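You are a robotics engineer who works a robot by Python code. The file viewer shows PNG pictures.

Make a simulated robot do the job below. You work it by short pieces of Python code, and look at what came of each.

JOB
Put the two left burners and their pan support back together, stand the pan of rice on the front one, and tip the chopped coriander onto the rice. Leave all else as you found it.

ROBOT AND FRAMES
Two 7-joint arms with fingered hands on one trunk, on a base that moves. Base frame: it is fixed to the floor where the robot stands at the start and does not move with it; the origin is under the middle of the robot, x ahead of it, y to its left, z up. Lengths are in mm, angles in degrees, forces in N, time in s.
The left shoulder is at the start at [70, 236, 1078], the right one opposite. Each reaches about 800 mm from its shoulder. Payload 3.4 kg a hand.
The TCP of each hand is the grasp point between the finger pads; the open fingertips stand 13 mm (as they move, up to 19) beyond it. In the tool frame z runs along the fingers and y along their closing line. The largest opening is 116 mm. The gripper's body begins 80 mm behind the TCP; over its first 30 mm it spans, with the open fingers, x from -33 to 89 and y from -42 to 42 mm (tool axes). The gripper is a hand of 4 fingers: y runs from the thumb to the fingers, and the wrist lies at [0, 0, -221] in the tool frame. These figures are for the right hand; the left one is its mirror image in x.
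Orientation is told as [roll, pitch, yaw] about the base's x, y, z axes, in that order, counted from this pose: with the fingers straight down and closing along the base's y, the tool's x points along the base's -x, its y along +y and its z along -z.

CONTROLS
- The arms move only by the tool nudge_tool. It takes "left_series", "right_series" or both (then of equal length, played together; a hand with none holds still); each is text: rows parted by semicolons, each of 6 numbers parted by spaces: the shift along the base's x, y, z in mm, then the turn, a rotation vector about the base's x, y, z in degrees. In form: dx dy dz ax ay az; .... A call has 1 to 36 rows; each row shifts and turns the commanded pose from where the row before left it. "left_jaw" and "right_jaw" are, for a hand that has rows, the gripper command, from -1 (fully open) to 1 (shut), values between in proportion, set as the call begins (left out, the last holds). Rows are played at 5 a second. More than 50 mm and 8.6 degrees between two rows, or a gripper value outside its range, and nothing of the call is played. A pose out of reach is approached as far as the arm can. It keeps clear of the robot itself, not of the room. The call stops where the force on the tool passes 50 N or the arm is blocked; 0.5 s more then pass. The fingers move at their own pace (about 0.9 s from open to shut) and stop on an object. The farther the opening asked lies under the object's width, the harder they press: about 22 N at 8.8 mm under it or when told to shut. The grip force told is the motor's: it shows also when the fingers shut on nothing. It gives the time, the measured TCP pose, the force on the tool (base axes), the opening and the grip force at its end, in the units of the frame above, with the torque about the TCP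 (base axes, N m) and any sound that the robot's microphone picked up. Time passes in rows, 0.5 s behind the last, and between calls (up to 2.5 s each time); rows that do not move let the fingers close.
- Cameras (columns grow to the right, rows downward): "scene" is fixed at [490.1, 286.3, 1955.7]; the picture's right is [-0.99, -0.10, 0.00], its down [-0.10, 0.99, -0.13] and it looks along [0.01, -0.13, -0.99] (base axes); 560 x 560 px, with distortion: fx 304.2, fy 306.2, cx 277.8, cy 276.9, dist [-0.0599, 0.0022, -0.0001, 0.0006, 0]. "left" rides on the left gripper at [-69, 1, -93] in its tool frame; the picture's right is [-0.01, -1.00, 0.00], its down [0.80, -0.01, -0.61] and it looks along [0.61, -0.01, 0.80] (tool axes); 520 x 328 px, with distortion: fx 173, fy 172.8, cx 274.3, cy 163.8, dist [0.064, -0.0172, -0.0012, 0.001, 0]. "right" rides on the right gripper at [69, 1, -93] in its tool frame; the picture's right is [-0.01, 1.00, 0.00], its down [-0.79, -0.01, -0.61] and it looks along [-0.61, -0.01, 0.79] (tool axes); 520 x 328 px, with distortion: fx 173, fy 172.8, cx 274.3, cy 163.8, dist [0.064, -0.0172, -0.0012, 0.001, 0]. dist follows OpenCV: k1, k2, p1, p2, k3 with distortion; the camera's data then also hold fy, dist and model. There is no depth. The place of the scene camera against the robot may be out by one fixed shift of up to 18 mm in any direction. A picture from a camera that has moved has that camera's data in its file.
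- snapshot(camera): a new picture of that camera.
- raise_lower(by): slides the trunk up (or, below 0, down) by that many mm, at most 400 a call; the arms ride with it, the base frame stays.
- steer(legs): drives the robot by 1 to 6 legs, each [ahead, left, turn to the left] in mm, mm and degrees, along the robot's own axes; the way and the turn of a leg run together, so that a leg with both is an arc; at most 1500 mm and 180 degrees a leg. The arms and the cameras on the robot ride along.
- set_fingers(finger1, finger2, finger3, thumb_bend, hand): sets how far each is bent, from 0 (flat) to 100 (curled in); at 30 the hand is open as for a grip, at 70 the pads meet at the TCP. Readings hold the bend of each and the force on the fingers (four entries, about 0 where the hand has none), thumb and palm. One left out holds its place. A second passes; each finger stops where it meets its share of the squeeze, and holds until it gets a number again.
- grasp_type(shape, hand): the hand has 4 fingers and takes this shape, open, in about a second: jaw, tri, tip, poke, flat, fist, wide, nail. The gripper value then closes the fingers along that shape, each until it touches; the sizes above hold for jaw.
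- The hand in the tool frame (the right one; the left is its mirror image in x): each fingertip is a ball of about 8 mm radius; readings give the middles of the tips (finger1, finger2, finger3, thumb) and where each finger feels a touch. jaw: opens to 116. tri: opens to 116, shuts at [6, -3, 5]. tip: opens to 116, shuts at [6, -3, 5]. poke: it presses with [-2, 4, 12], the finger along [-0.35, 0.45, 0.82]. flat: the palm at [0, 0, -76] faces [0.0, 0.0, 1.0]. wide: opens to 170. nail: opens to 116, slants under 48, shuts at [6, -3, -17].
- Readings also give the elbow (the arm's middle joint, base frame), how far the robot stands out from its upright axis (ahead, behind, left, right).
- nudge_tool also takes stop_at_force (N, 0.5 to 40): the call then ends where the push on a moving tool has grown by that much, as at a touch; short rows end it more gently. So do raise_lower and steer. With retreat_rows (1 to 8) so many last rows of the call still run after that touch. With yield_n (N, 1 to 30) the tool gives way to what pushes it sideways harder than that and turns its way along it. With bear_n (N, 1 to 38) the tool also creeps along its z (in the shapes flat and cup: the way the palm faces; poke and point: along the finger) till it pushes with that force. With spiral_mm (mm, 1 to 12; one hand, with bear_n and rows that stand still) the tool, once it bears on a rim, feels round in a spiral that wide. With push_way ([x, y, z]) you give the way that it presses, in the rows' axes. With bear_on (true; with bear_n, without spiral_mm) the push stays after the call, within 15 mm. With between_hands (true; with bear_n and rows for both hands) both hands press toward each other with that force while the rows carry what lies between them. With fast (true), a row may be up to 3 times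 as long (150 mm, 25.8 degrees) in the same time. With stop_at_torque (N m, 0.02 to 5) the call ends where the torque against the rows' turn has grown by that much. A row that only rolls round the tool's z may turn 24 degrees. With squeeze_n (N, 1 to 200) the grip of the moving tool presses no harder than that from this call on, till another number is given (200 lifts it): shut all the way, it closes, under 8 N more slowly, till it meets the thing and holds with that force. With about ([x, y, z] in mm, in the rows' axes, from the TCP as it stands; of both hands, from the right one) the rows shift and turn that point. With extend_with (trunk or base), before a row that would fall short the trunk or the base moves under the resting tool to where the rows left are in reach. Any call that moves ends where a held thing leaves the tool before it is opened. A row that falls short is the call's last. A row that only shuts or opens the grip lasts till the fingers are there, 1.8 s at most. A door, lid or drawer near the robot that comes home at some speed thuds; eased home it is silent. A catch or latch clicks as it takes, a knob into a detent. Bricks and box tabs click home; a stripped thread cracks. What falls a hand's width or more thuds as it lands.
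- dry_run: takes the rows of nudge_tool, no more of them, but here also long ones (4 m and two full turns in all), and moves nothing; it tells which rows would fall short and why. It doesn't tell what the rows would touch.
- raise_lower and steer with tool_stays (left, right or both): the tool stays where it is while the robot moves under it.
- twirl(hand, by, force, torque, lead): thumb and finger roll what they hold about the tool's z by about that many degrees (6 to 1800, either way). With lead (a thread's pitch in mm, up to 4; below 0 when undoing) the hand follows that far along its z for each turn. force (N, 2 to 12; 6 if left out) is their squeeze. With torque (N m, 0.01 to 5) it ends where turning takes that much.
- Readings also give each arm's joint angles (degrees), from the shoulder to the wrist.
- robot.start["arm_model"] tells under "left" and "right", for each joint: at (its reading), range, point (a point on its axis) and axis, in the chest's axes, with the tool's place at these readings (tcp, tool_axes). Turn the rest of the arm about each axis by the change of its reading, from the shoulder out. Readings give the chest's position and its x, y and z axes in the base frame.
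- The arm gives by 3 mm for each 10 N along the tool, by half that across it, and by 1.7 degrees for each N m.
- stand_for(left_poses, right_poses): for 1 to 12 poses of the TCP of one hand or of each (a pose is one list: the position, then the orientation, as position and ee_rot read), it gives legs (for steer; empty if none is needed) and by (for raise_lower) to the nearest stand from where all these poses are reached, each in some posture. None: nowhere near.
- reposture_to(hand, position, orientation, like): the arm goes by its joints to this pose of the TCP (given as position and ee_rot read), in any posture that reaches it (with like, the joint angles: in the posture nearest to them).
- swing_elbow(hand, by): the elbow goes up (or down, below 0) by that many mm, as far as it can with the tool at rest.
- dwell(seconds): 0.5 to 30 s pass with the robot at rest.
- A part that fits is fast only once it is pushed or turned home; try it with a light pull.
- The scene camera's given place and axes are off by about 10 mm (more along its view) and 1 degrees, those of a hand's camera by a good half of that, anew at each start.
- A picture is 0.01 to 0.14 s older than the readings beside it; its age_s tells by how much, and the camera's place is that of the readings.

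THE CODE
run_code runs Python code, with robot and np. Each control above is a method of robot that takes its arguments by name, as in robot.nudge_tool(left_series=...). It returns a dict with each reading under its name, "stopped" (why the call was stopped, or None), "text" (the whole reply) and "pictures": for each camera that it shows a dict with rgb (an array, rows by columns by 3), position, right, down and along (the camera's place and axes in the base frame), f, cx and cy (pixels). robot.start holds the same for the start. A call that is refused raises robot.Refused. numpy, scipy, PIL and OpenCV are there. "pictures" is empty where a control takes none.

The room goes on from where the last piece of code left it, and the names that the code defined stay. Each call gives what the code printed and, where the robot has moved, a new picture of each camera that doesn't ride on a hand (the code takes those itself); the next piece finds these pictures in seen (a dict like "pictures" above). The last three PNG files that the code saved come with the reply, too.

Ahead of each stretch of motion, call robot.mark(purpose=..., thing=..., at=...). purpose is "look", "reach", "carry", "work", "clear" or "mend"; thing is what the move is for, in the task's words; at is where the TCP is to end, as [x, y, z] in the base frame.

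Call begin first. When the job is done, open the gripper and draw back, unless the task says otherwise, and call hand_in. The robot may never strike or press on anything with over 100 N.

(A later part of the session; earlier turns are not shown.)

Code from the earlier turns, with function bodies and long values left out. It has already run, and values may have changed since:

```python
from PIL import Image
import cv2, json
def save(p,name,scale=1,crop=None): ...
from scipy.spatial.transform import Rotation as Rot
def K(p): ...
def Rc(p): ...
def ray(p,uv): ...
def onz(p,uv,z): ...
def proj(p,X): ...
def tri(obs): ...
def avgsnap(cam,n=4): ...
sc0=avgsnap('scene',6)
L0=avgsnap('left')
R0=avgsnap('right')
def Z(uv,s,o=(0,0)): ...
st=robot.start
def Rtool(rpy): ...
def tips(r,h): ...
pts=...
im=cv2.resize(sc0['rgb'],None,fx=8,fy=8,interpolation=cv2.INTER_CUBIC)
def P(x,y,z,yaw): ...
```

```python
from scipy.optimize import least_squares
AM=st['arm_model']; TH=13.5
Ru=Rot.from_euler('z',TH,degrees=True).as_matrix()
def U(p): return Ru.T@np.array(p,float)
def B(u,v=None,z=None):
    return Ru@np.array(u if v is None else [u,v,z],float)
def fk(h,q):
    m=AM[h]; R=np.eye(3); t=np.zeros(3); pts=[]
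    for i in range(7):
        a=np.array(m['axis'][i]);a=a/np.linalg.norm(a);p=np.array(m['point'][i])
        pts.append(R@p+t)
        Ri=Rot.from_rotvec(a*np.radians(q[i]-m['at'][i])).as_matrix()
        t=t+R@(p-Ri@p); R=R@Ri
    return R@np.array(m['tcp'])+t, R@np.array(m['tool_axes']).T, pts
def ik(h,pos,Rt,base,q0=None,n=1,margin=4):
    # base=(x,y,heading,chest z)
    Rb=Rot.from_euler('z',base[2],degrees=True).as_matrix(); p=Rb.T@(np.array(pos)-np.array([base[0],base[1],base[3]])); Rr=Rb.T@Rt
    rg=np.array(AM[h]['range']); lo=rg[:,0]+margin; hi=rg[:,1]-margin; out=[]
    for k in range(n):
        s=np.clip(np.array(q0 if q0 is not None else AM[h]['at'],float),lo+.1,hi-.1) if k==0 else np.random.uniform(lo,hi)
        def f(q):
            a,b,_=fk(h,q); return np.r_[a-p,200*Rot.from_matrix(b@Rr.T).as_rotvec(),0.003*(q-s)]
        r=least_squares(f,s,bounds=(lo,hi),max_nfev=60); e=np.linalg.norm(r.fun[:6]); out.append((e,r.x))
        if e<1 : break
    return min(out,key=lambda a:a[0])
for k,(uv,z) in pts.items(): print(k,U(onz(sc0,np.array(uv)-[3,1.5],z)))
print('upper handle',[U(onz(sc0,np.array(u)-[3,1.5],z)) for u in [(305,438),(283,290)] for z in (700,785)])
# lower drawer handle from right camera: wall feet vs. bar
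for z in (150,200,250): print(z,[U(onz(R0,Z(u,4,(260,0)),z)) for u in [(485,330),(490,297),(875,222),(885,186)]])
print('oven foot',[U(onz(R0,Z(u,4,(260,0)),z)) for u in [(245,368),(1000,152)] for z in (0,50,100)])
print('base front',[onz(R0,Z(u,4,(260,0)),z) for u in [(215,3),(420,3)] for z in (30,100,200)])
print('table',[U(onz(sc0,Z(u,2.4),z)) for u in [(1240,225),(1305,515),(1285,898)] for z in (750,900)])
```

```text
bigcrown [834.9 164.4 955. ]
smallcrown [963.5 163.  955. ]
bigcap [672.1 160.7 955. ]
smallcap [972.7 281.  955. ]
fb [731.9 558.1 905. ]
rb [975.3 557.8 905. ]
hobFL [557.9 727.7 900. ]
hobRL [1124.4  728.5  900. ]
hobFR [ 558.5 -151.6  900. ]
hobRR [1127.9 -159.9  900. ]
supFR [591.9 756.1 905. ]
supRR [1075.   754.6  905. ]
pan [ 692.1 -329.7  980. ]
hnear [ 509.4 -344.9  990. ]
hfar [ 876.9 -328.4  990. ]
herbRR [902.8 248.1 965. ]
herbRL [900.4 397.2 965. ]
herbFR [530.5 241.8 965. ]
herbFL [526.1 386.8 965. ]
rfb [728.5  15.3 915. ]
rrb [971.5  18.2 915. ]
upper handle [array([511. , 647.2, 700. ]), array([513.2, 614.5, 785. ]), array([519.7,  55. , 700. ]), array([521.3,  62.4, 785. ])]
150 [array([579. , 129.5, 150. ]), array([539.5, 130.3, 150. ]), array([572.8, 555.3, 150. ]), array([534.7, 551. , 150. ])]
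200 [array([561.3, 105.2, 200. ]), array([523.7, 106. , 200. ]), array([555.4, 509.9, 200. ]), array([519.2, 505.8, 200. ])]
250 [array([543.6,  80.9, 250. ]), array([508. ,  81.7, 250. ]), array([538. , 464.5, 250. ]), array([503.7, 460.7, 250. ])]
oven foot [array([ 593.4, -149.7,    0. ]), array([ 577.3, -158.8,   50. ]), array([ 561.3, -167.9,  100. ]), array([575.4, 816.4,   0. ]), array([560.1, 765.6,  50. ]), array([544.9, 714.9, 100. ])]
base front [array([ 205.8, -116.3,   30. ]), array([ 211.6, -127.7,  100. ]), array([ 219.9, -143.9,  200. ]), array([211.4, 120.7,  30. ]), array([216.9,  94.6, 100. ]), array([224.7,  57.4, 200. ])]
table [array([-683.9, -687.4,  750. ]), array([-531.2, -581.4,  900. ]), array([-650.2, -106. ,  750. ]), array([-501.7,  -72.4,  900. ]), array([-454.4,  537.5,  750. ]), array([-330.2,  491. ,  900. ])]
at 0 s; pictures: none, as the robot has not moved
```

```python
def Rz(a): return Rot.from_euler('z',a,degrees=True).as_matrix()
def TU(yaw,tilt=0,tdir=0):
    # tool orientation, yaw in counter frame; fingers lean by tilt toward direction tdir (counter frame)
    ax=Rz(TH+tdir)@np.array([0,-1,0.])
    return Rot.from_rotvec(ax*np.radians(tilt)).as_matrix()@Rtool([0,0,yaw+TH])
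def rowstr(rows): return '; '.join(' '.join('%.3f'%x for x in r) for r in rows)
def virt(h,stand,wps,now):
    # stand=(u,v,theta,raise) ; wps list of (uvz,R)
    b=B(stand[0],stand[1],stand[3]); Rb=Rz(stand[2]+TH)
    x,y,hd=now['robot x, y, heading']; Rn=Rz(hd); bn=np.array([x,y,0])
    p=np.array(now[h+'_position']);R=Rtool(now[h+'_ee_rot']);rows=[]
    for w,Rw in wps:
        q=Rn@Rb.T@(B(w)-b)+bn; Q=Rn@Rb.T@Rw
        rows.append(np.r_[q-p,Rot.from_matrix(Q@R.T).as_rotvec(degrees=True)]);p=q;R=Q
    return rows
for stand in [(228,450,-90,160),(215,400,-80,160),(200,360,-70,160)]:
  for yaw in (-90,0):
    R=TU(yaw)
    for name,seq in [('big',[(835,164,1080),(835,164,965),(835,164,1040),(732,558,1040),(732,558,915)]),('small',[(835,164,1080),(963,163,1040),(963,163,965),(963,163,1040),(975,558,1040),(975,558,915)])]:
        r=robot.dry_run(left_series=rowstr(virt('left',stand,[(w,R) for w in seq],st)))
        print(stand,yaw,name,r['text'])
print(r.keys())
```

```text
(228, 450, -90, 160) -90 big left hand would fall short: row 4, 5 (row 4: joint 2 at its end (1 is at the shoulder); short by 232.0 mm and 0.0 degrees; another posture of the arm reaches the last pose; with extend_with the robot looks for a place from which the rows are in reach)
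left fingertips at the last pose, as now bent (base frame): [[-89.0, 571.0, 750.0], [-127.0, 571.0, 750.0], [-127.0, 439.0, 750.0], [-89.0, 439.0, 750.0]]
(228, 450, -90, 160) -90 small left hand would fall short: row 5, 6 (row 5: joint 7 at its end (1 is at the shoulder); short by 6.0 mm and 1.0 degrees; another posture of the arm reaches the last pose; with extend_with the robot looks for a place from which the rows are in reach)
left fingertips at the last pose, as now bent (base frame): [[-88.0, 814.0, 750.0], [-126.0, 814.0, 750.0], [-127.0, 682.0, 750.0], [-89.0, 682.0, 750.0]]
(228, 450, -90, 160) 0 big left hand would fall short: row 4, 5 (row 4: joint 2 at its end (1 is at the shoulder); short by 232.0 mm and 0.0 degrees; another posture of the arm reaches the last pose; with extend_with the robot looks for a place from which the rows are in reach)
left fingertips at the last pose, as now bent (base frame): [[-174.0, 524.0, 750.0], [-174.0, 486.0, 750.0], [-42.0, 486.0, 750.0], [-42.0, 524.0, 750.0]]
(228, 450, -90, 160) 0 small every row is in reach
left fingertips at the last pose, as now bent (base frame): [[-173.0, 767.0, 750.0], [-173.0, 729.0, 750.0], [-41.0, 729.0, 750.0], [-41.0, 767.0, 750.0]]
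(215, 400, -80, 160) -90 big left hand would fall short: row 4, 5 (row 4: joint 2 at its end (1 is at the shoulder); short by 189.0 mm and 0.0 degrees; another posture of the arm reaches the last pose; with extend_with the robot looks for a place from which the rows are in reach)
left fingertips at the last pose, as now bent (base frame): [[-35.0, 599.0, 750.0], [-73.0, 606.0, 750.0], [-96.0, 476.0, 750.0], [-59.0, 469.0, 750.0]]
(215, 400, -80, 160) -90 small left hand would fall short: row 5, 6 (row 5: joint 7 at its end (1 is at the shoulder); short by 22.0 mm and 0.0 degrees; another posture of the arm reaches the last pose; with extend_with the robot looks for a place from which the rows are in reach)
left fingertips at the last pose, as now bent (base frame): [[8.0, 838.0, 750.0], [-30.0, 845.0, 750.0], [-53.0, 715.0, 750.0], [-16.0, 708.0, 750.0]]
(215, 400, -80, 160) 0 big left hand would fall short: row 4, 5 (row 4: joint 2 at its end (1 is at the shoulder); short by 190.0 mm and 0.0 degrees; another posture of the arm reaches the last pose; with extend_with the robot looks for a place from which the rows are in reach)
left fingertips at the last pose, as now bent (base frame): [[-127.0, 568.0, 750.0], [-134.0, 530.0, 750.0], [-4.0, 507.0, 750.0], [3.0, 544.0, 750.0]]
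(215, 400, -80, 160) 0 small every row is in reach
left fingertips at the last pose, as now bent (base frame): [[-84.0, 807.0, 750.0], [-91.0, 769.0, 750.0], [39.0, 746.0, 750.0], [46.0, 783.0, 750.0]]
(200, 360, -70, 160) -90 big left hand would fall short: row 4, 5 (row 4: joint 2, 6 at its end (1 is at the shoulder); short by 122.0 mm and 0.0 degrees; another posture of the arm reaches the last pose; with extend_with the robot looks for a place from which the rows are in reach)
left fingertips at the last pose, as now bent (base frame): [[37.0, 624.0, 750.0], [1.0, 637.0, 750.0], [-45.0, 513.0, 750.0], [-9.0, 500.0, 750.0]]
(200, 360, -70, 160) -90 small left hand would fall short: row 5, 6 (row 5: joint 7 at its end (1 is at the shoulder); short by 36.0 mm and 0.0 degrees; another posture of the arm reaches the last pose; with extend_with the robot looks for a place from which the rows are in reach)
left fingertips at the last pose, as now bent (base frame): [[120.0, 852.0, 750.0], [85.0, 865.0, 750.0], [39.0, 741.0, 750.0], [75.0, 728.0, 750.0]]
(200, 360, -70, 160) 0 big left hand would fall short: row 4, 5 (row 4: joint 2, 6 at its end (1 is at the shoulder); short by 123.0 mm and 0.0 degrees; another posture of the arm reaches the last pose; with extend_with the robot looks for a place from which the rows are in reach)
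left fingertips at the last pose, as now bent (base frame): [[-59.0, 609.0, 750.0], [-72.0, 573.0, 750.0], [51.0, 528.0, 750.0], [65.0, 563.0, 750.0]]
(200, 360, -70, 160) 0 small every row is in reach
left fingertips at the last pose, as now bent (base frame): [[24.0, 837.0, 750.0], [11.0, 801.0, 750.0], [135.0, 756.0, 750.0], [148.0, 791.0, 750.0]]
dict_keys(['stopped', 'text', 'every row is in reach', 'left fingertips at the last pose, as now bent (base frame)', 'pictures'])
at 0 s; pictures: scene
```

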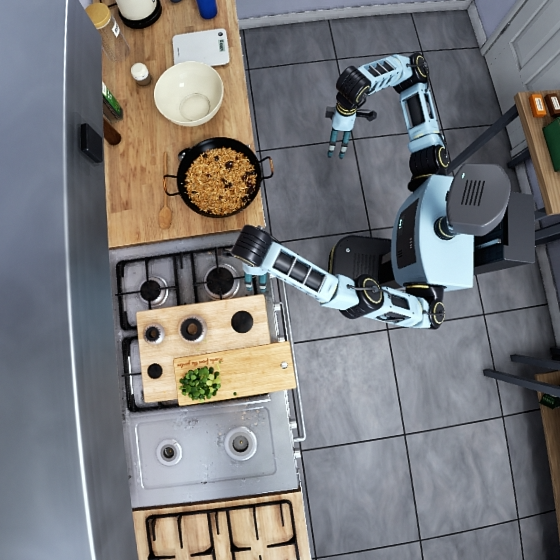

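```python
def twist(now,u,v,theta):
    x,y,hd=now['robot x, y, heading']; d=Rz(hd).T@(B(u,v,0)-np.array([x,y,0])); t=theta+TH-hd
    a=np.radians(t)/2; s=a/np.sin(a) if abs(a)>1e-6 else 1
    w=s*Rz(-t/2)@d; return [float(w[0]),float(w[1]),float(t)]
def show(r,h='left'):
    x,y,hd=r['robot x, y, heading']
    print('stopped:',r['stopped'],'| t',r['time'],'| base',U([x,y,0])[:2],round(hd-TH,1),'chest z',r['chest position'][2])
    for hh in (('left','right') if h=='both' else (h,)):
        print(hh,'U',U(r[hh+'_position']),'rot',r[hh+'_ee_rot'],'F',U(r[hh+'_force']),'M',np.round(U(r[hh+'_moment']),2).tolist(),'open',r[hh+'_opening'],'grip',r[hh+'_grasp_force'],'ff',r[hh+'_finger forces'],'q',r[hh+'_joint angles'],'elbow',U(r[hh+'_elbow']))
    for l in r['text'].split('\n'):
        if any(w in l for w in ('sound','heard','touch','short','mean')): print('  >',l)
robot.mark(purpose='reach',thing='small burner crown',at=B(963,163,965).tolist())
r=robot.raise_lower(by=160); show(r)
leg=twist(r,205,360,-70); print(leg)
r=robot.steer(legs=[leg]); show(r,'both'); print(r['text'])
now=r
L1=avgsnap('left'); sc1=avgsnap('scene'); save(L1,'a.png',2.5)
```

```text
stopped: None | t 2.5 | base [-0.8 -0.4] -13.7 chest z 1236.9
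left U [ 586.7   19.8 1305.5] rot [0.1, 0.1, 0.0] F [ 0.2 -0.5 -0.6] M [-0.01, 0.02, -0.01] open 115.9 grip 0.1 ff [0.0, 0.1, 0.0, 0.1, 0.0, 0.0] q [124.4, 2.2, -110.3, 20.5, -60.3, 115.8, -71.1] elbow [ 346.   144.  1382.1]
[-90.75888373723097, 422.5920255891671, -56.3]
stopped: None | t 5.5 | base [207.2 371.1] -68.9 chest z 1236.7
left U [ 554.3 -105.7 1305.3] rot [0.2, 0.2, -55.2] F [-0.2 -0.1 -0.3] M [0.01, -0.0, 0.03] open 115.9 grip 0.0 ff [0.0, 0.0, 0.0, 0.0, 0.0, 0.0] q [124.5, 2.4, -110.3, 21.0, -60.2, 115.8, -70.9] elbow [ 520.9  163.8 1383.1]
right U [  59.5  -86.1 1227.6] rot [0.2, 0.1, -55.4] F [ 0.2  0.3 -0.2] M [-0.01, 0.0, 0.03] open 116.0 grip 0.0 ff [0.1, 0.0, 0.0, 0.0, 0.1, 0.0] q [126.2, 69.7, -90.4, 112.3, -63.8, 115.4, 138.6] elbow [-183.3   33.9 1307.8]
time: 5.5
left_position: [563.7, 26.6, 1305.3]
left_ee_rot: [0.2, 0.2, -55.2]
left_force: [-0.2, -0.2, -0.3]
left_moment: [0.01, 0.0, 0.03]
left_opening: 115.9
left_grasp_force: 0.0
left_shape: jaw
left_bend: [30.0, 30.0, 30.0, 30.0]
left_finger forces: [0.0, 0.0, 0.0, 0.0, 0.0, 0.0]
left_fingertips: [[-19.0, 65.7, 4.5], [19.9, 66.2, 5.0], [19.1, -66.7, 5.1], [-19.3, -65.9, 4.3]]
left_joint angles: [124.5, 2.4, -110.3, 21.0, -60.2, 115.8, -70.9]
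left_elbow: [468.3, 280.9, 1383.1]
right_position: [77.9, -69.8, 1227.6]
right_ee_rot: [0.2, 0.1, -55.4]
right_force: [0.1, 0.3, -0.2]
right_moment: [-0.01, 0.0, 0.03]
right_opening: 116.0
right_grasp_force: 0.0
right_shape: jaw
right_bend: [30.0, 30.0, 30.0, 30.0]
right_finger forces: [0.1, 0.0, 0.0, 0.0, 0.1, 0.0]
right_fingertips: [[18.9, 66.7, 5.3], [-19.2, 65.9, 5.1], [-19.5, -66.3, 5.3], [18.9, -67.3, 4.9]]
right_joint angles: [126.2, 69.7, -90.4, 112.3, -63.8, 115.4, 138.6]
right_elbow: [-186.2, -9.8, 1307.8]
trunk travel left (down, up): [-743.0, 197.0]
robot x, y, heading: [114.8, 409.2, -55.4]
stands out: [662.0, 263.0, 296.0, 550.0]
chest position: [114.8, 400.3, 1236.7]
chest axes: [[0.5692, -0.8222, -0.0032], [0.8222, 0.5692, 0.0021], [0.0001, -0.0039, 1.0]]
at 6 s; pictures: scene, a.png
```

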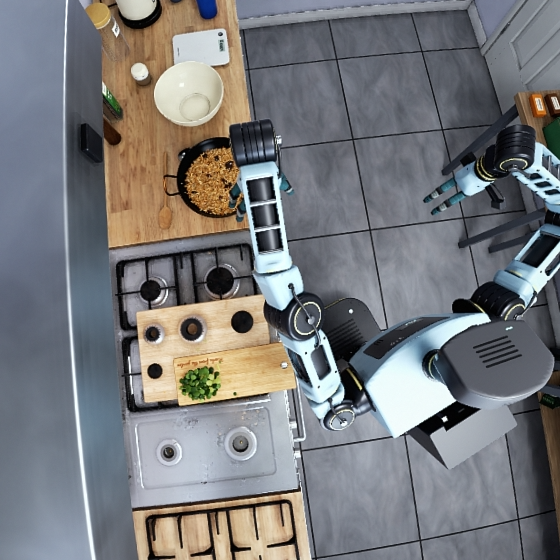

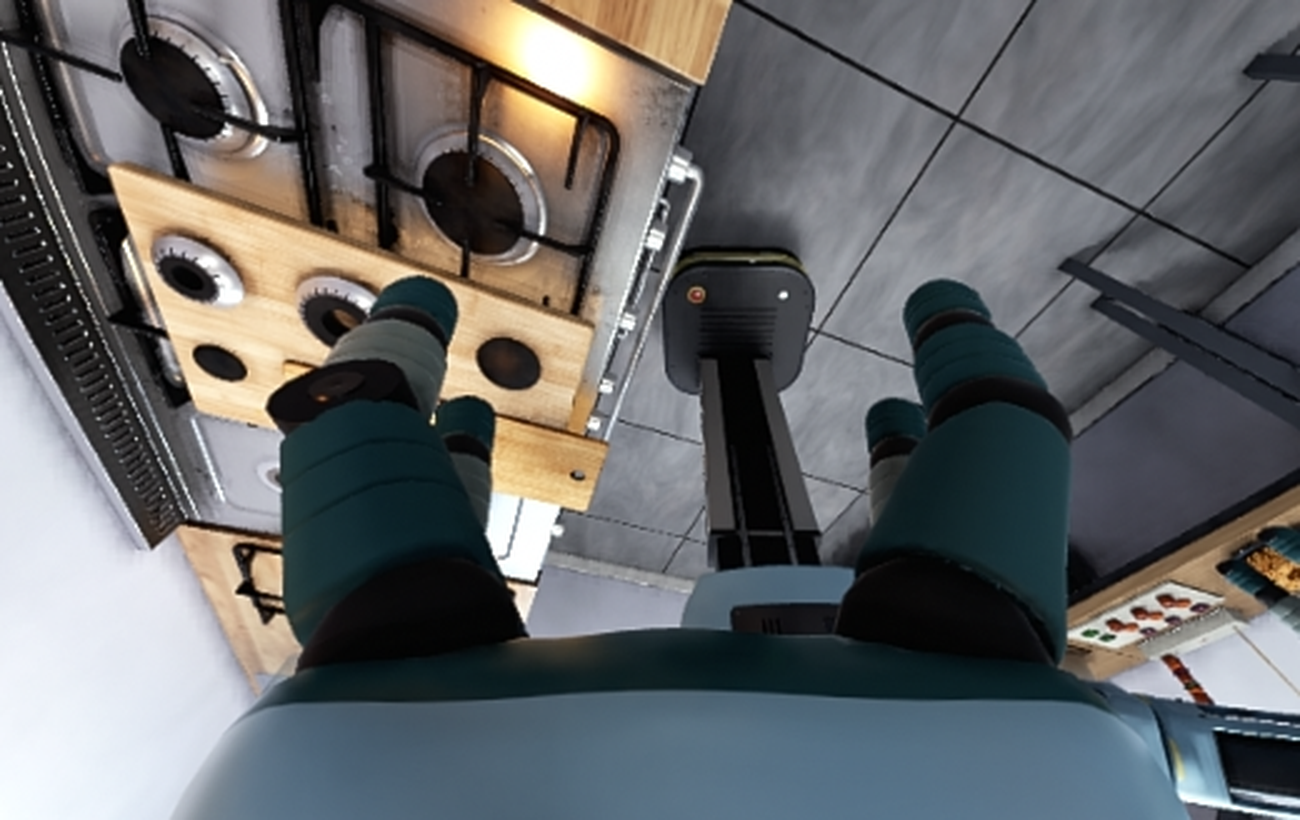

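```python
save(L1,'a.png',6,(30,0,300,220))
im=cv2.resize(sc1['rgb'],None,fx=10,fy=10,interpolation=cv2.INTER_CUBIC)
for h in ('left','right'):
    print(proj(sc1,tips(now,h)))
    for u in proj(sc1,tips(now,h)): cv2.circle(im,tuple(((u+.5)*10).astype(int)),3,(255,0,0),-1)
Image.fromarray(np.hstack([im[1600:2300,2200:3000],im[1600:2300,4100:4900]])).save('b.png')
save(sc1,'c.png',7,(105,220,305,415))
```

```text
[[227.6 202.5]
 [235.4 217.3]
 [287.2 189.5]
 [278.7 175.5]]
[[433.9 210.2]
 [426.2 197.3]
 [467.  175. ]
 [475.4 187.1]]
at 6 s; pictures: a.png, b.png, c.png
```

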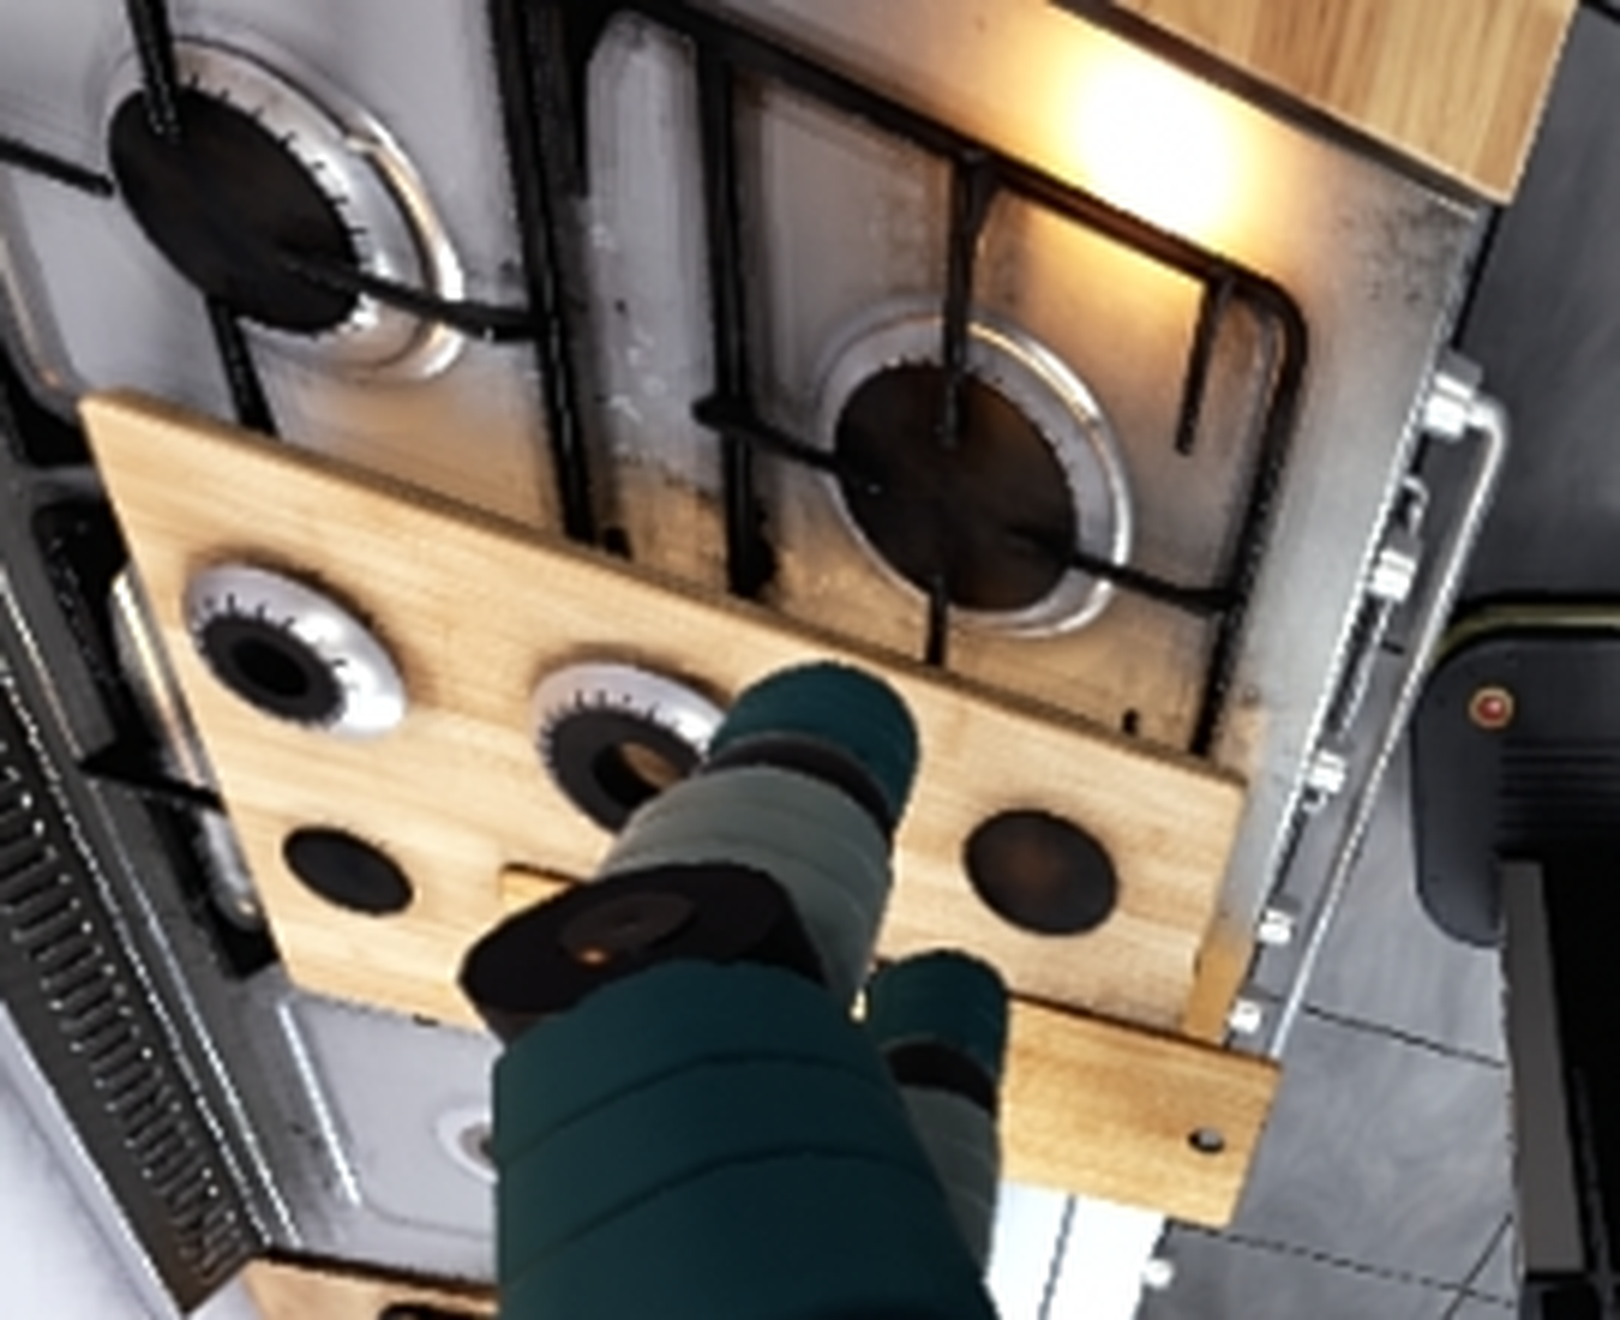

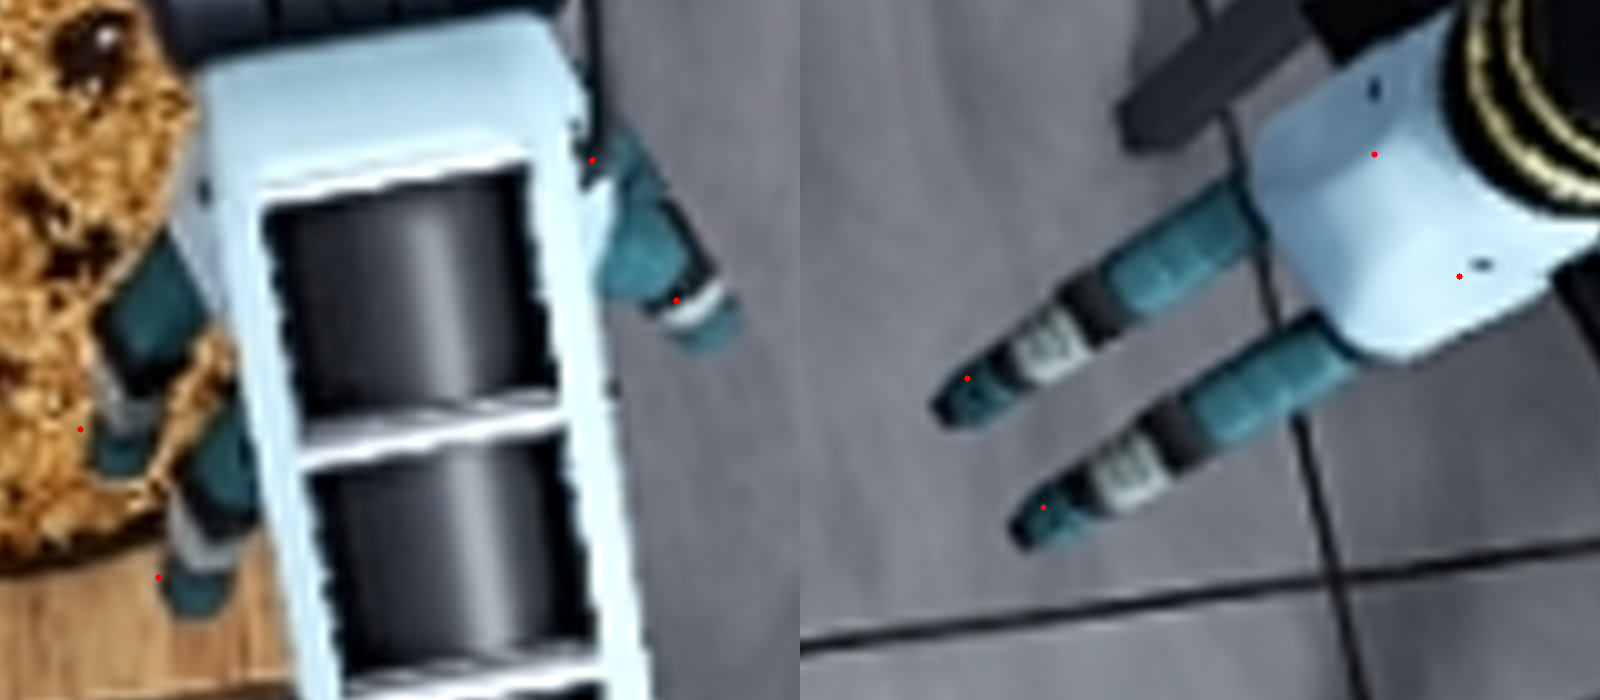

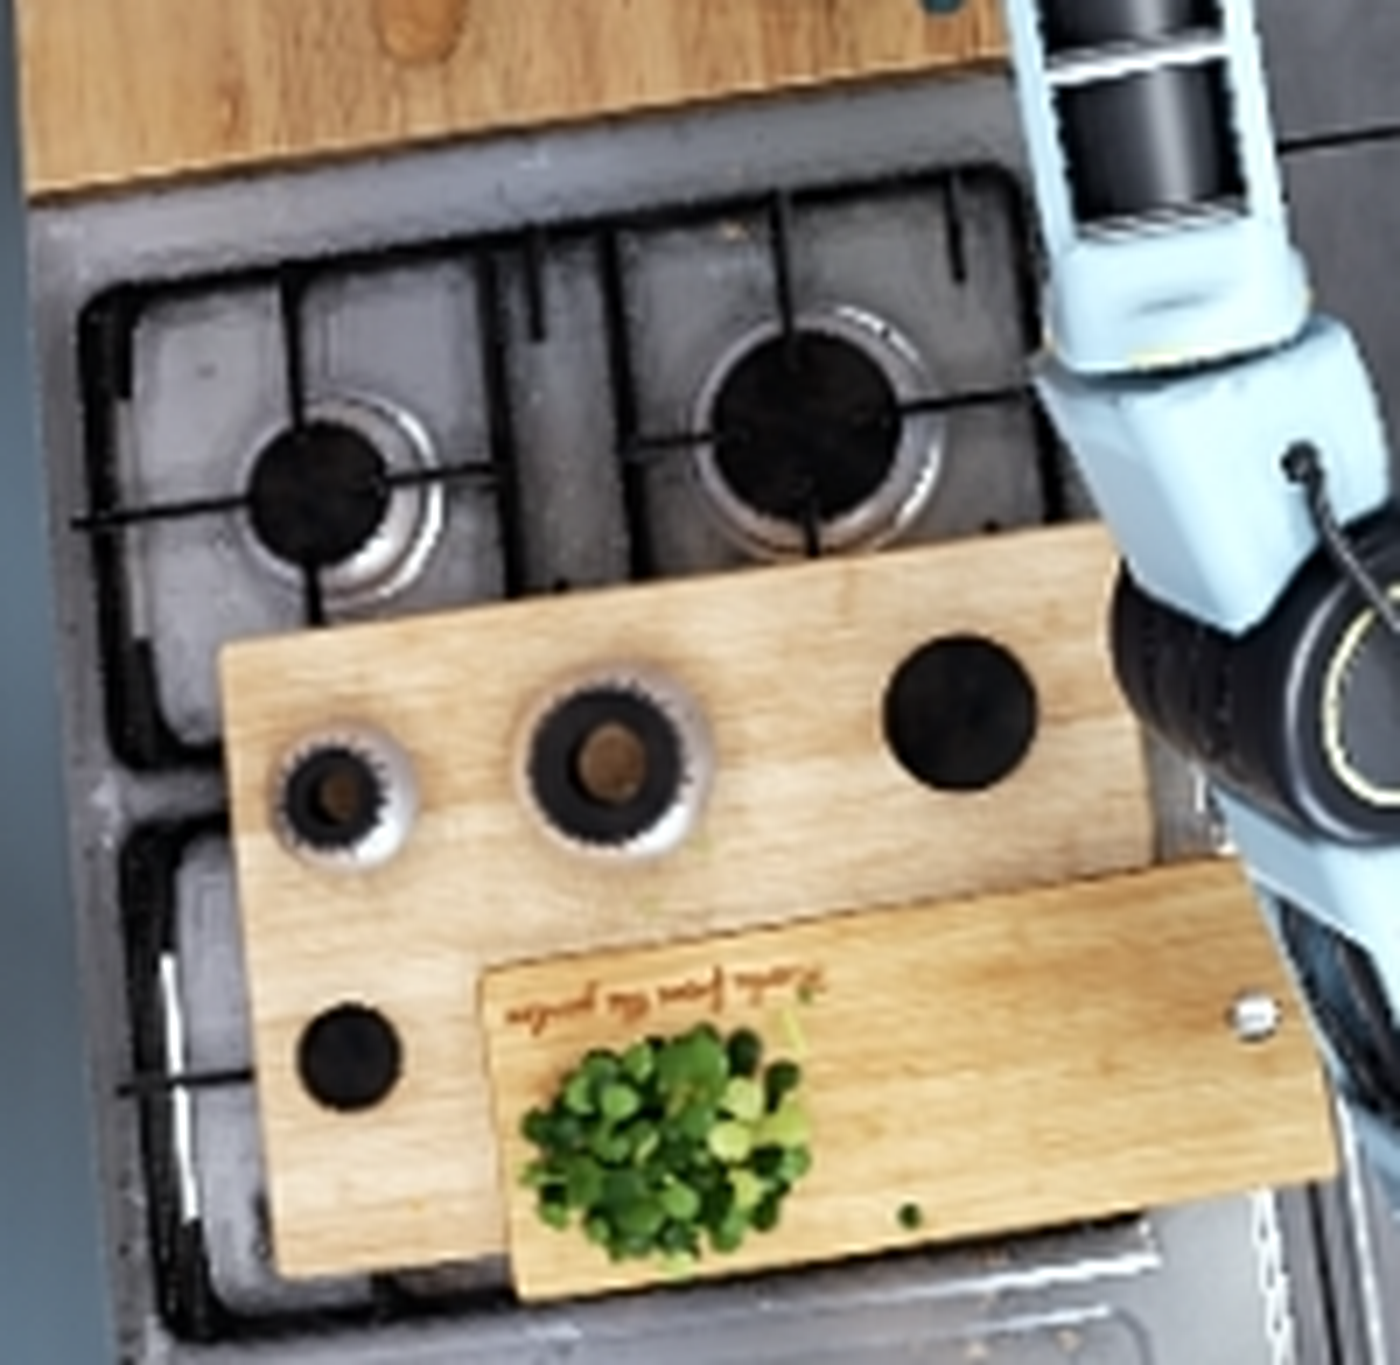

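```python
OBS={}; FIX=[]
def ob(name,cam,p,uv,w=1): OBS.setdefault(name,[]).append((cam,p,np.array(uv,float),w))
s7=lambda u:Z(u,7,(125,285))
for k,u in dict(bigcap=(820,258),smallcap=(210,602),smallcrown=(193,342),bRR=(80,191),bFR=(973,64),bRL=(137,826),hRR=(340,515),hFR=(1147,393),hFL=(1197,718),hole=(1113,562)).items(): ob(k,'s',sc0,s7(u),2)
ob('rrcap','s',sc1,Z((318,491),7,(105,220)),2);ob('rfcap','s',sc1,Z((804,426),7,(105,220)),2);ob('cc','s',sc0,Z((810,750),7,(150,120)),1)
for k,u in dict(bigcap=(1041,872),smallcap=(348,869),smallcrown=(268,666),bRR=(77,403),bFR=(1245,790),bRL=(293,988),hRR=(500,873),hFR=(1282,1068),hFL=(1230,1226),hole=(1207,1140),rrcap=(238,211),rfcap=(955,487),cc=(1510,203)).items(): ob(k,'l',L1,Z(u,6,(30,0)),1.3)
for k,u in dict(bFR=(922,355),hole=(454,566),hFL=(362,648)).items(): ob(k,'l',L0,Z(u,4),1.3)
ob('bigcap','l',L0,Z((581,153),4),.7); ob('cc','l',L0,Z((955,163),2.5),1)
tl=tips(now,'left');tr=tips(now,'right');tl0=tips(st,'left');tr0=tips(st,'right')
FIX+=[('s',sc1,tl[0],Z((120,452),10,(220,160)),1.5),('s',sc1,tl[1],Z((197,590),10,(220,160)),1.5),('s',sc1,tl[2],Z((708,325),10,(220,160)),1.5),
 ('s',sc1,tr[0],Z((243,523),10,(410,160)),1.5),('s',sc1,tr[1],Z((165,402),10,(410,160)),1.5),
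 ('s',sc0,tl0[0],Z((236,590),8,(220,215)),1.5),('s',sc0,tl0[1],Z((347,600),8,(220,215)),1.5),('s',sc0,tr0[1],Z((157,562),8,(310,85)),1.5),('s',sc0,tr0[0],Z((250,572),8,(310,85)),1.5)]
CAL={'s':np.zeros(6),'l':np.zeros(6),'r':np.zeros(6)}
def cor(p,cam,c=None):
    c=CAL[cam] if c is None else c
    R=Rc(p); q=dict(p); q['position']=np.array(p['position'])+R@c[:3]; R2=R@Rot.from_rotvec(np.radians(c[3:])).as_matrix()
    q['right'],q['down'],q['along']=R2.T; return q
PT={}
def ba(verbose=True):
    names=[k for k in OBS if len(OBS[k])>1]
    X0=[tri([(cor(p,c),uv) for c,p,uv,w in OBS[k]])[0] for k in names]
    x0=np.r_[CAL['s'],CAL['l'],CAL['r'],np.ravel(X0)]
    def f(x):
        C={'s':x[:6],'l':x[6:12],'r':x[12:18]}; res=[x[:6]/[12,12,16,.8,.8,.8],x[6:12]/[4,4,5,.5,.5,.5],x[12:18]/[4,4,5,.5,.5,.5]]; cache={}
        def g(p,c):
            if id(p) not in cache: cache[id(p)]=cor(p,c,C[c])
            return cache[id(p)]
        for i,k in enumerate(names):
            for c,p,uv,w in OBS[k]: res.append(w*(proj(g(p,c),x[18+3*i:21+3*i])[0]-uv))
        for c,p,X,uv,w in FIX: res.append(w*(proj(g(p,c),X)[0]-uv))
        return np.concatenate(res)
    r=least_squares(f,x0,loss='soft_l1',f_scale=1.5); x=r.x
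    CAL.update(s=x[:6],l=x[6:12],r=x[12:18])
    for i,k in enumerate(names):
        PT[k]=U(x[18+3*i:21+3*i])
        if verbose: print(k,PT[k],[np.round(proj(cor(p,c),B(PT[k]))[0]-uv,1).tolist() for c,p,uv,w in OBS[k]])
    print({k:np.round(v,2).tolist() for k,v in CAL.items()},'rms',np.sqrt(np.mean(r.fun**2)))
    if verbose: print([np.round(proj(cor(p,c),X)[0]-uv,1).tolist() for c,p,X,uv,w in FIX])
ba()
```

```text
bigcap [672.5 168.1 956.6] [[-0.2, 0.0], [0.3, 0.3], [0.2, -0.2]]
smallcap [978.8 291.  953.8] [[-0.2, -0.1], [0.2, 0.2]]
smallcrown [967.2 169.6 973.9] [[-0.1, -0.1], [0.1, 0.1]]
bRR [1023.    93.1  954.1] [[0.4, 0.3], [-0.3, -0.3]]
bFR [590.5  86.7 951.9] [[-0.4, 0.1], [0.3, -0.5], [-0.1, 0.4]]
bRL [1024.8  390.2  950.6] [[-0.1, -0.0], [0.1, 0.1]]
hRR [908.4 258.1 962.4] [[0.2, 0.1], [-0.3, -0.2]]
hFR [527.4 249.8 958.9] [[-0.1, 0.0], [0.3, 0.1]]
hFL [523.8 398.4 962.2] [[-0.0, 0.0], [-0.3, 0.7], [0.2, -0.1]]
hole [553.  323.8 960.2] [[-0.0, -0.1], [0.6, 0.4], [-0.1, -0.2]]
rrcap [986.1  19.2 912.9] [[0.3, 0.2], [-0.3, -0.2]]
rfcap [739.4  17.3 912.3] [[-0.2, -0.0], [0.2, 0.1]]
cc [ 556.8 -158.   908.5] [[-0.6, -1.0], [-0.1, -0.1], [-0.4, 0.3]]
{'s': [-5.25, -3.31, -15.52, -0.19, -0.13, -0.12], 'l': [4.42, 5.63, -0.18, -0.47, -0.14, 0.3], 'r': [-0.0, -0.0, -0.0, -0.0, -0.0, 0.0]} rms 0.42341788498531163
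[[0.3, -0.3], [0.2, 0.4], [-0.2, -0.2], [0.1, 0.2], [0.4, -0.4], [-0.2, -0.4], [0.0, 0.1], [-0.1, -0.0], [0.1, 0.2]]
at 6 s; pictures: none, as the robot has not moved
```

```python
from scipy.spatial.transform import Slerp
from scipy.ndimage import gaussian_filter1d
def pose(h,r=None):
    r=r or now; return U(r[h+'_position']),Rtool(r[h+'_ee_rot'])
def plan(p0,R0,wps,vmax=45,wmax=8.0,blend=25,ease=3,n=None):
    # wps: list of (uvz or None, R or None); smooth path through them, as rows
    P_=[np.array(p0,float)];Q=[R0]
    for w,R in wps: P_.append(P_[-1] if w is None else np.array(w,float)); Q.append(Q[-1] if R is None else R)
    c=[0]
    for i in range(1,len(P_)):
        c.append(c[-1]+max(np.linalg.norm(P_[i]-P_[i-1])/vmax,np.degrees(Rot.from_matrix(Q[i]@Q[i-1].T).magnitude())/wmax,1e-3))
    c=np.array(c);s=np.linspace(0,c[-1],600);X=np.array([np.interp(s,c,np.array(P_)[:,k]) for k in range(3)]).T
    if len(P_)>2 and blend:
        sg=min(blend/vmax/(s[1]-s[0]),100);m=int(4*sg)+1;m=min(m,599)
        Xp=np.vstack([2*X[0]-X[m:0:-1],X,2*X[-1]-X[-2:-m-2:-1]]);X=gaussian_filter1d(Xp,sg,axis=0)[m:-m]
    sl=Slerp(c,Rot.from_matrix(Q))
    if n is None: n=int(np.ceil(c[-1]+ease))
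    k=np.arange(n)+.5;w=np.minimum(1,np.minimum(k,n-k)/max(ease,.5));t=np.r_[0,np.cumsum(w)];t=t/t[-1]*c[-1];t[-1]=c[-1]
    Xs=np.array([np.interp(t,s,X[:,k]) for k in range(3)]).T;Rs=sl(np.clip(t,0,c[-1]))
    return [np.r_[B(Xs[i+1]-Xs[i]),(Rs[i+1]*Rs[i].inv()).as_rotvec(degrees=True)] for i in range(n)]
def go(h,wps,jaw=None,dry=False,vmax=45,wmax=8.0,blend=25,ease=3,n=None,quiet=False,**kw):
    global now
    p,R=pose(h);rows=plan(p,R,wps,vmax,wmax,blend,ease,n)
    a={h+'_series':rowstr(rows)}
    d=robot.dry_run(**a)
    if dry or not d['every row is in reach']:
        print(len(rows),'rows',d['text'].split('\n')[0])
        if dry or not kw.pop('anyway',False): return None
    kw.pop('anyway',None)
    if jaw is not None: a[h+'_jaw']=jaw
    now=robot.nudge_tool(**a,**kw)
    if not quiet: show(now,h)
    return now
def jawv(w): return float(np.clip(1-w/58,-1,1))
def basep(r=None):
    r=r or now; return (r['chest position'][0],r['chest position'][1],r['robot x, y, heading'][2],r['chest position'][2])
for w in [(967,170,1040),(981,565,900)]:
  for yw in (0,90): print(w,yw,ik('left',B(w),TU(yw),basep(),now['left_joint angles']))
robot.mark(purpose='reach',thing='small burner crown',at=B(967,170,965).tolist())
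r=go('left',[((967,172,1045),TU(90))],jaw=jawv(100))
if r: L2=avgsnap('left'); sc2=avgsnap('scene'); save(L2,'a.png',3)
```

```text
(967, 170, 1040) 0 (np.float64(0.0025698892024754675), array([ 111.7,   65.7, -125.5,   41.4,  -72.6,   86.6,  -48.7]))
(967, 170, 1040) 90 (np.float64(0.003003682869954037), array([ 113.3,   65.3, -128.8,   41.5,  -70.7,   85.9,   41.2]))
(981, 565, 900) 0 (np.float64(0.022980137057491454), array([  83.2,   97.8, -134.9,   30.4,  -42.4,   67.4,  -98.8]))
(981, 565, 900) 90 (np.float64(0.02095759830111169), array([  84.3,   98. , -135.1,   30.5,  -43.4,   67.6,   -8.6]))
23 rows every row is in reach
at 6 s; pictures: scene
```

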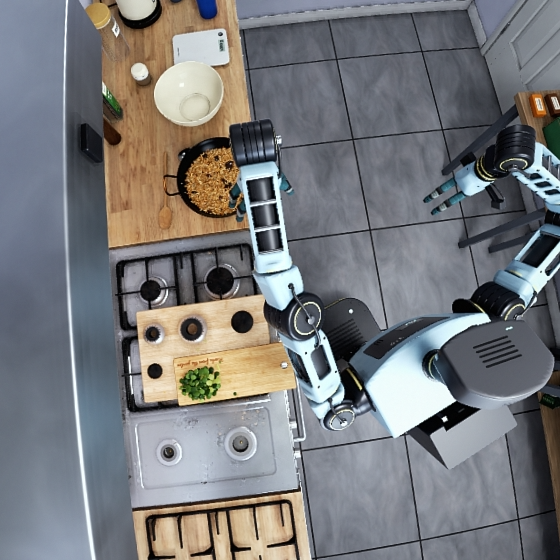

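```python
def go(h,wps,jaw=None,dry=False,vmax=45,wmax=8.0,blend=25,ease=3,n=None,quiet=False,anyway=False,**kw):
    global now
    p,R=pose(h);rows=plan(p,R,wps,vmax,wmax,blend,ease,n)
    a={h+'_series':rowstr(rows)}
    d=robot.dry_run(**a); ok='every row is in reach' in d['text']
    if dry or not ok:
        print(len(rows),'rows',d['text'].split('\n')[0])
        if dry or not anyway: return None
    if jaw is not None: a[h+'_jaw']=jaw
    now=robot.nudge_tool(**a,**kw)
    if not quiet: show(now,h)
    return now
r=go('left',[((967,172,1045),TU(90))],jaw=jawv(100))
if r: L2=avgsnap('left'); sc2=avgsnap('scene'); save(L2,'a.png',3)
```

```text
stopped: None | t 11.3 | base [207.3 371.2] -68.9 chest z 1234.1
left U [ 969.2  176.4 1045.8] rot [-0.3, 0.0, 103.1] F [ 0.2 -0.  -0.2] M [0.01, -0.02, -0.02] open 98.5 grip 0.0 ff [0.1, 0.0, 0.0, 0.0, 0.0, 0.0] q [114.7, 67.9, -125.1, 44.7, -75.3, 87.7, 42.2] elbow [ 721.1  361.7 1270.6]
at 11 s; pictures: scene, a.png
```

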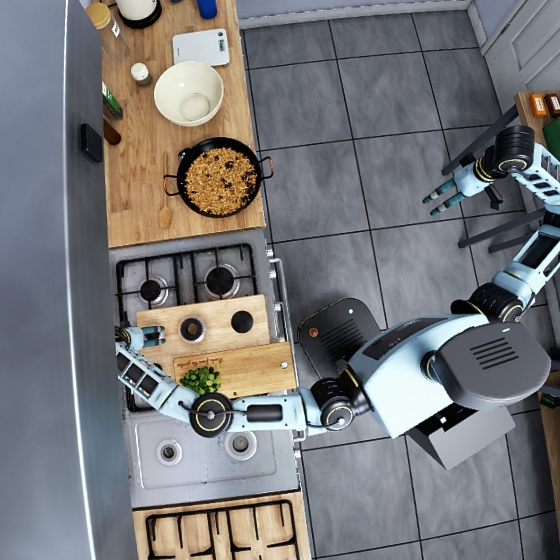

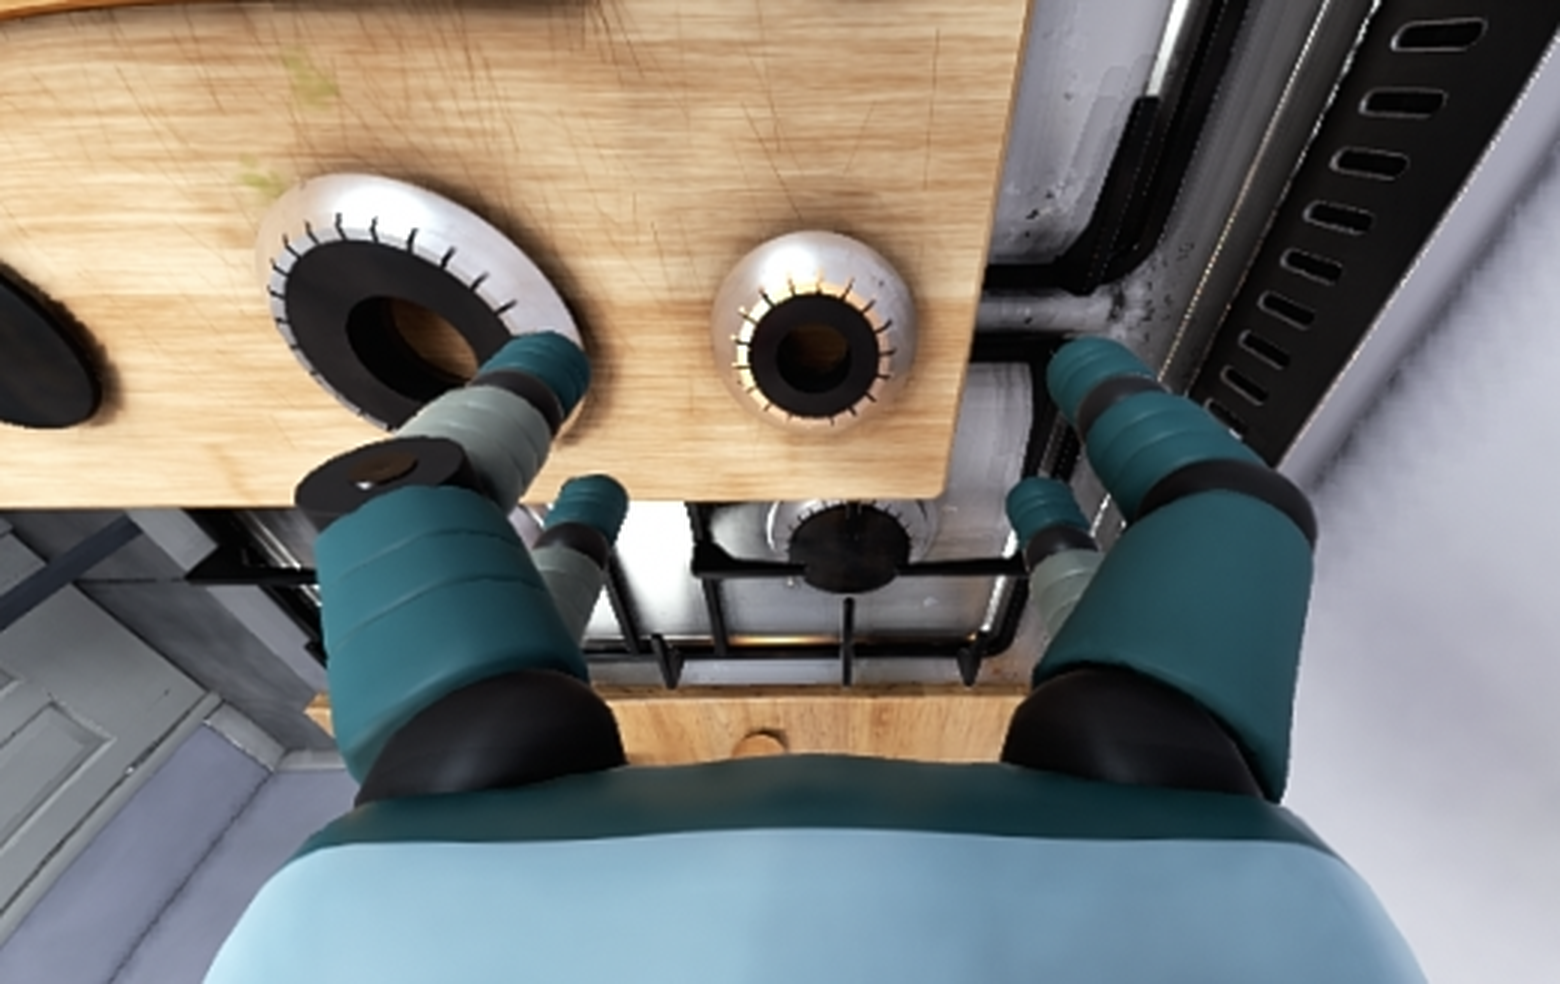

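```python
def savez(p,name,scale,crop,gamma=1.0,marks=None):
    a=p['rgb'][crop[1]:crop[3],crop[0]:crop[2]].astype(float)/255
    a=(a**gamma*255).astype(np.uint8)
    im=cv2.resize(a,None,fx=scale,fy=scale,interpolation=cv2.INTER_CUBIC)
    if marks:
        for pts_,col in marks:
            for u in pts_:
                q=((np.array(u)+.5-crop[:2])*scale)
                if np.all(np.abs(q)<1e4): cv2.circle(im,(int(round(q[0])),int(round(q[1]))),2,col,-1)
    Image.fromarray(im).save(name)
savez(L2,'a.png',14,(230,68,315,152),0.7); savez(L2,'b.png',10,(75,48,205,155),0.7); savez(L1,'c.png',20,(55,85,160,145),0.7)
```

```text
at 11 s; pictures: a.png, b.png
```

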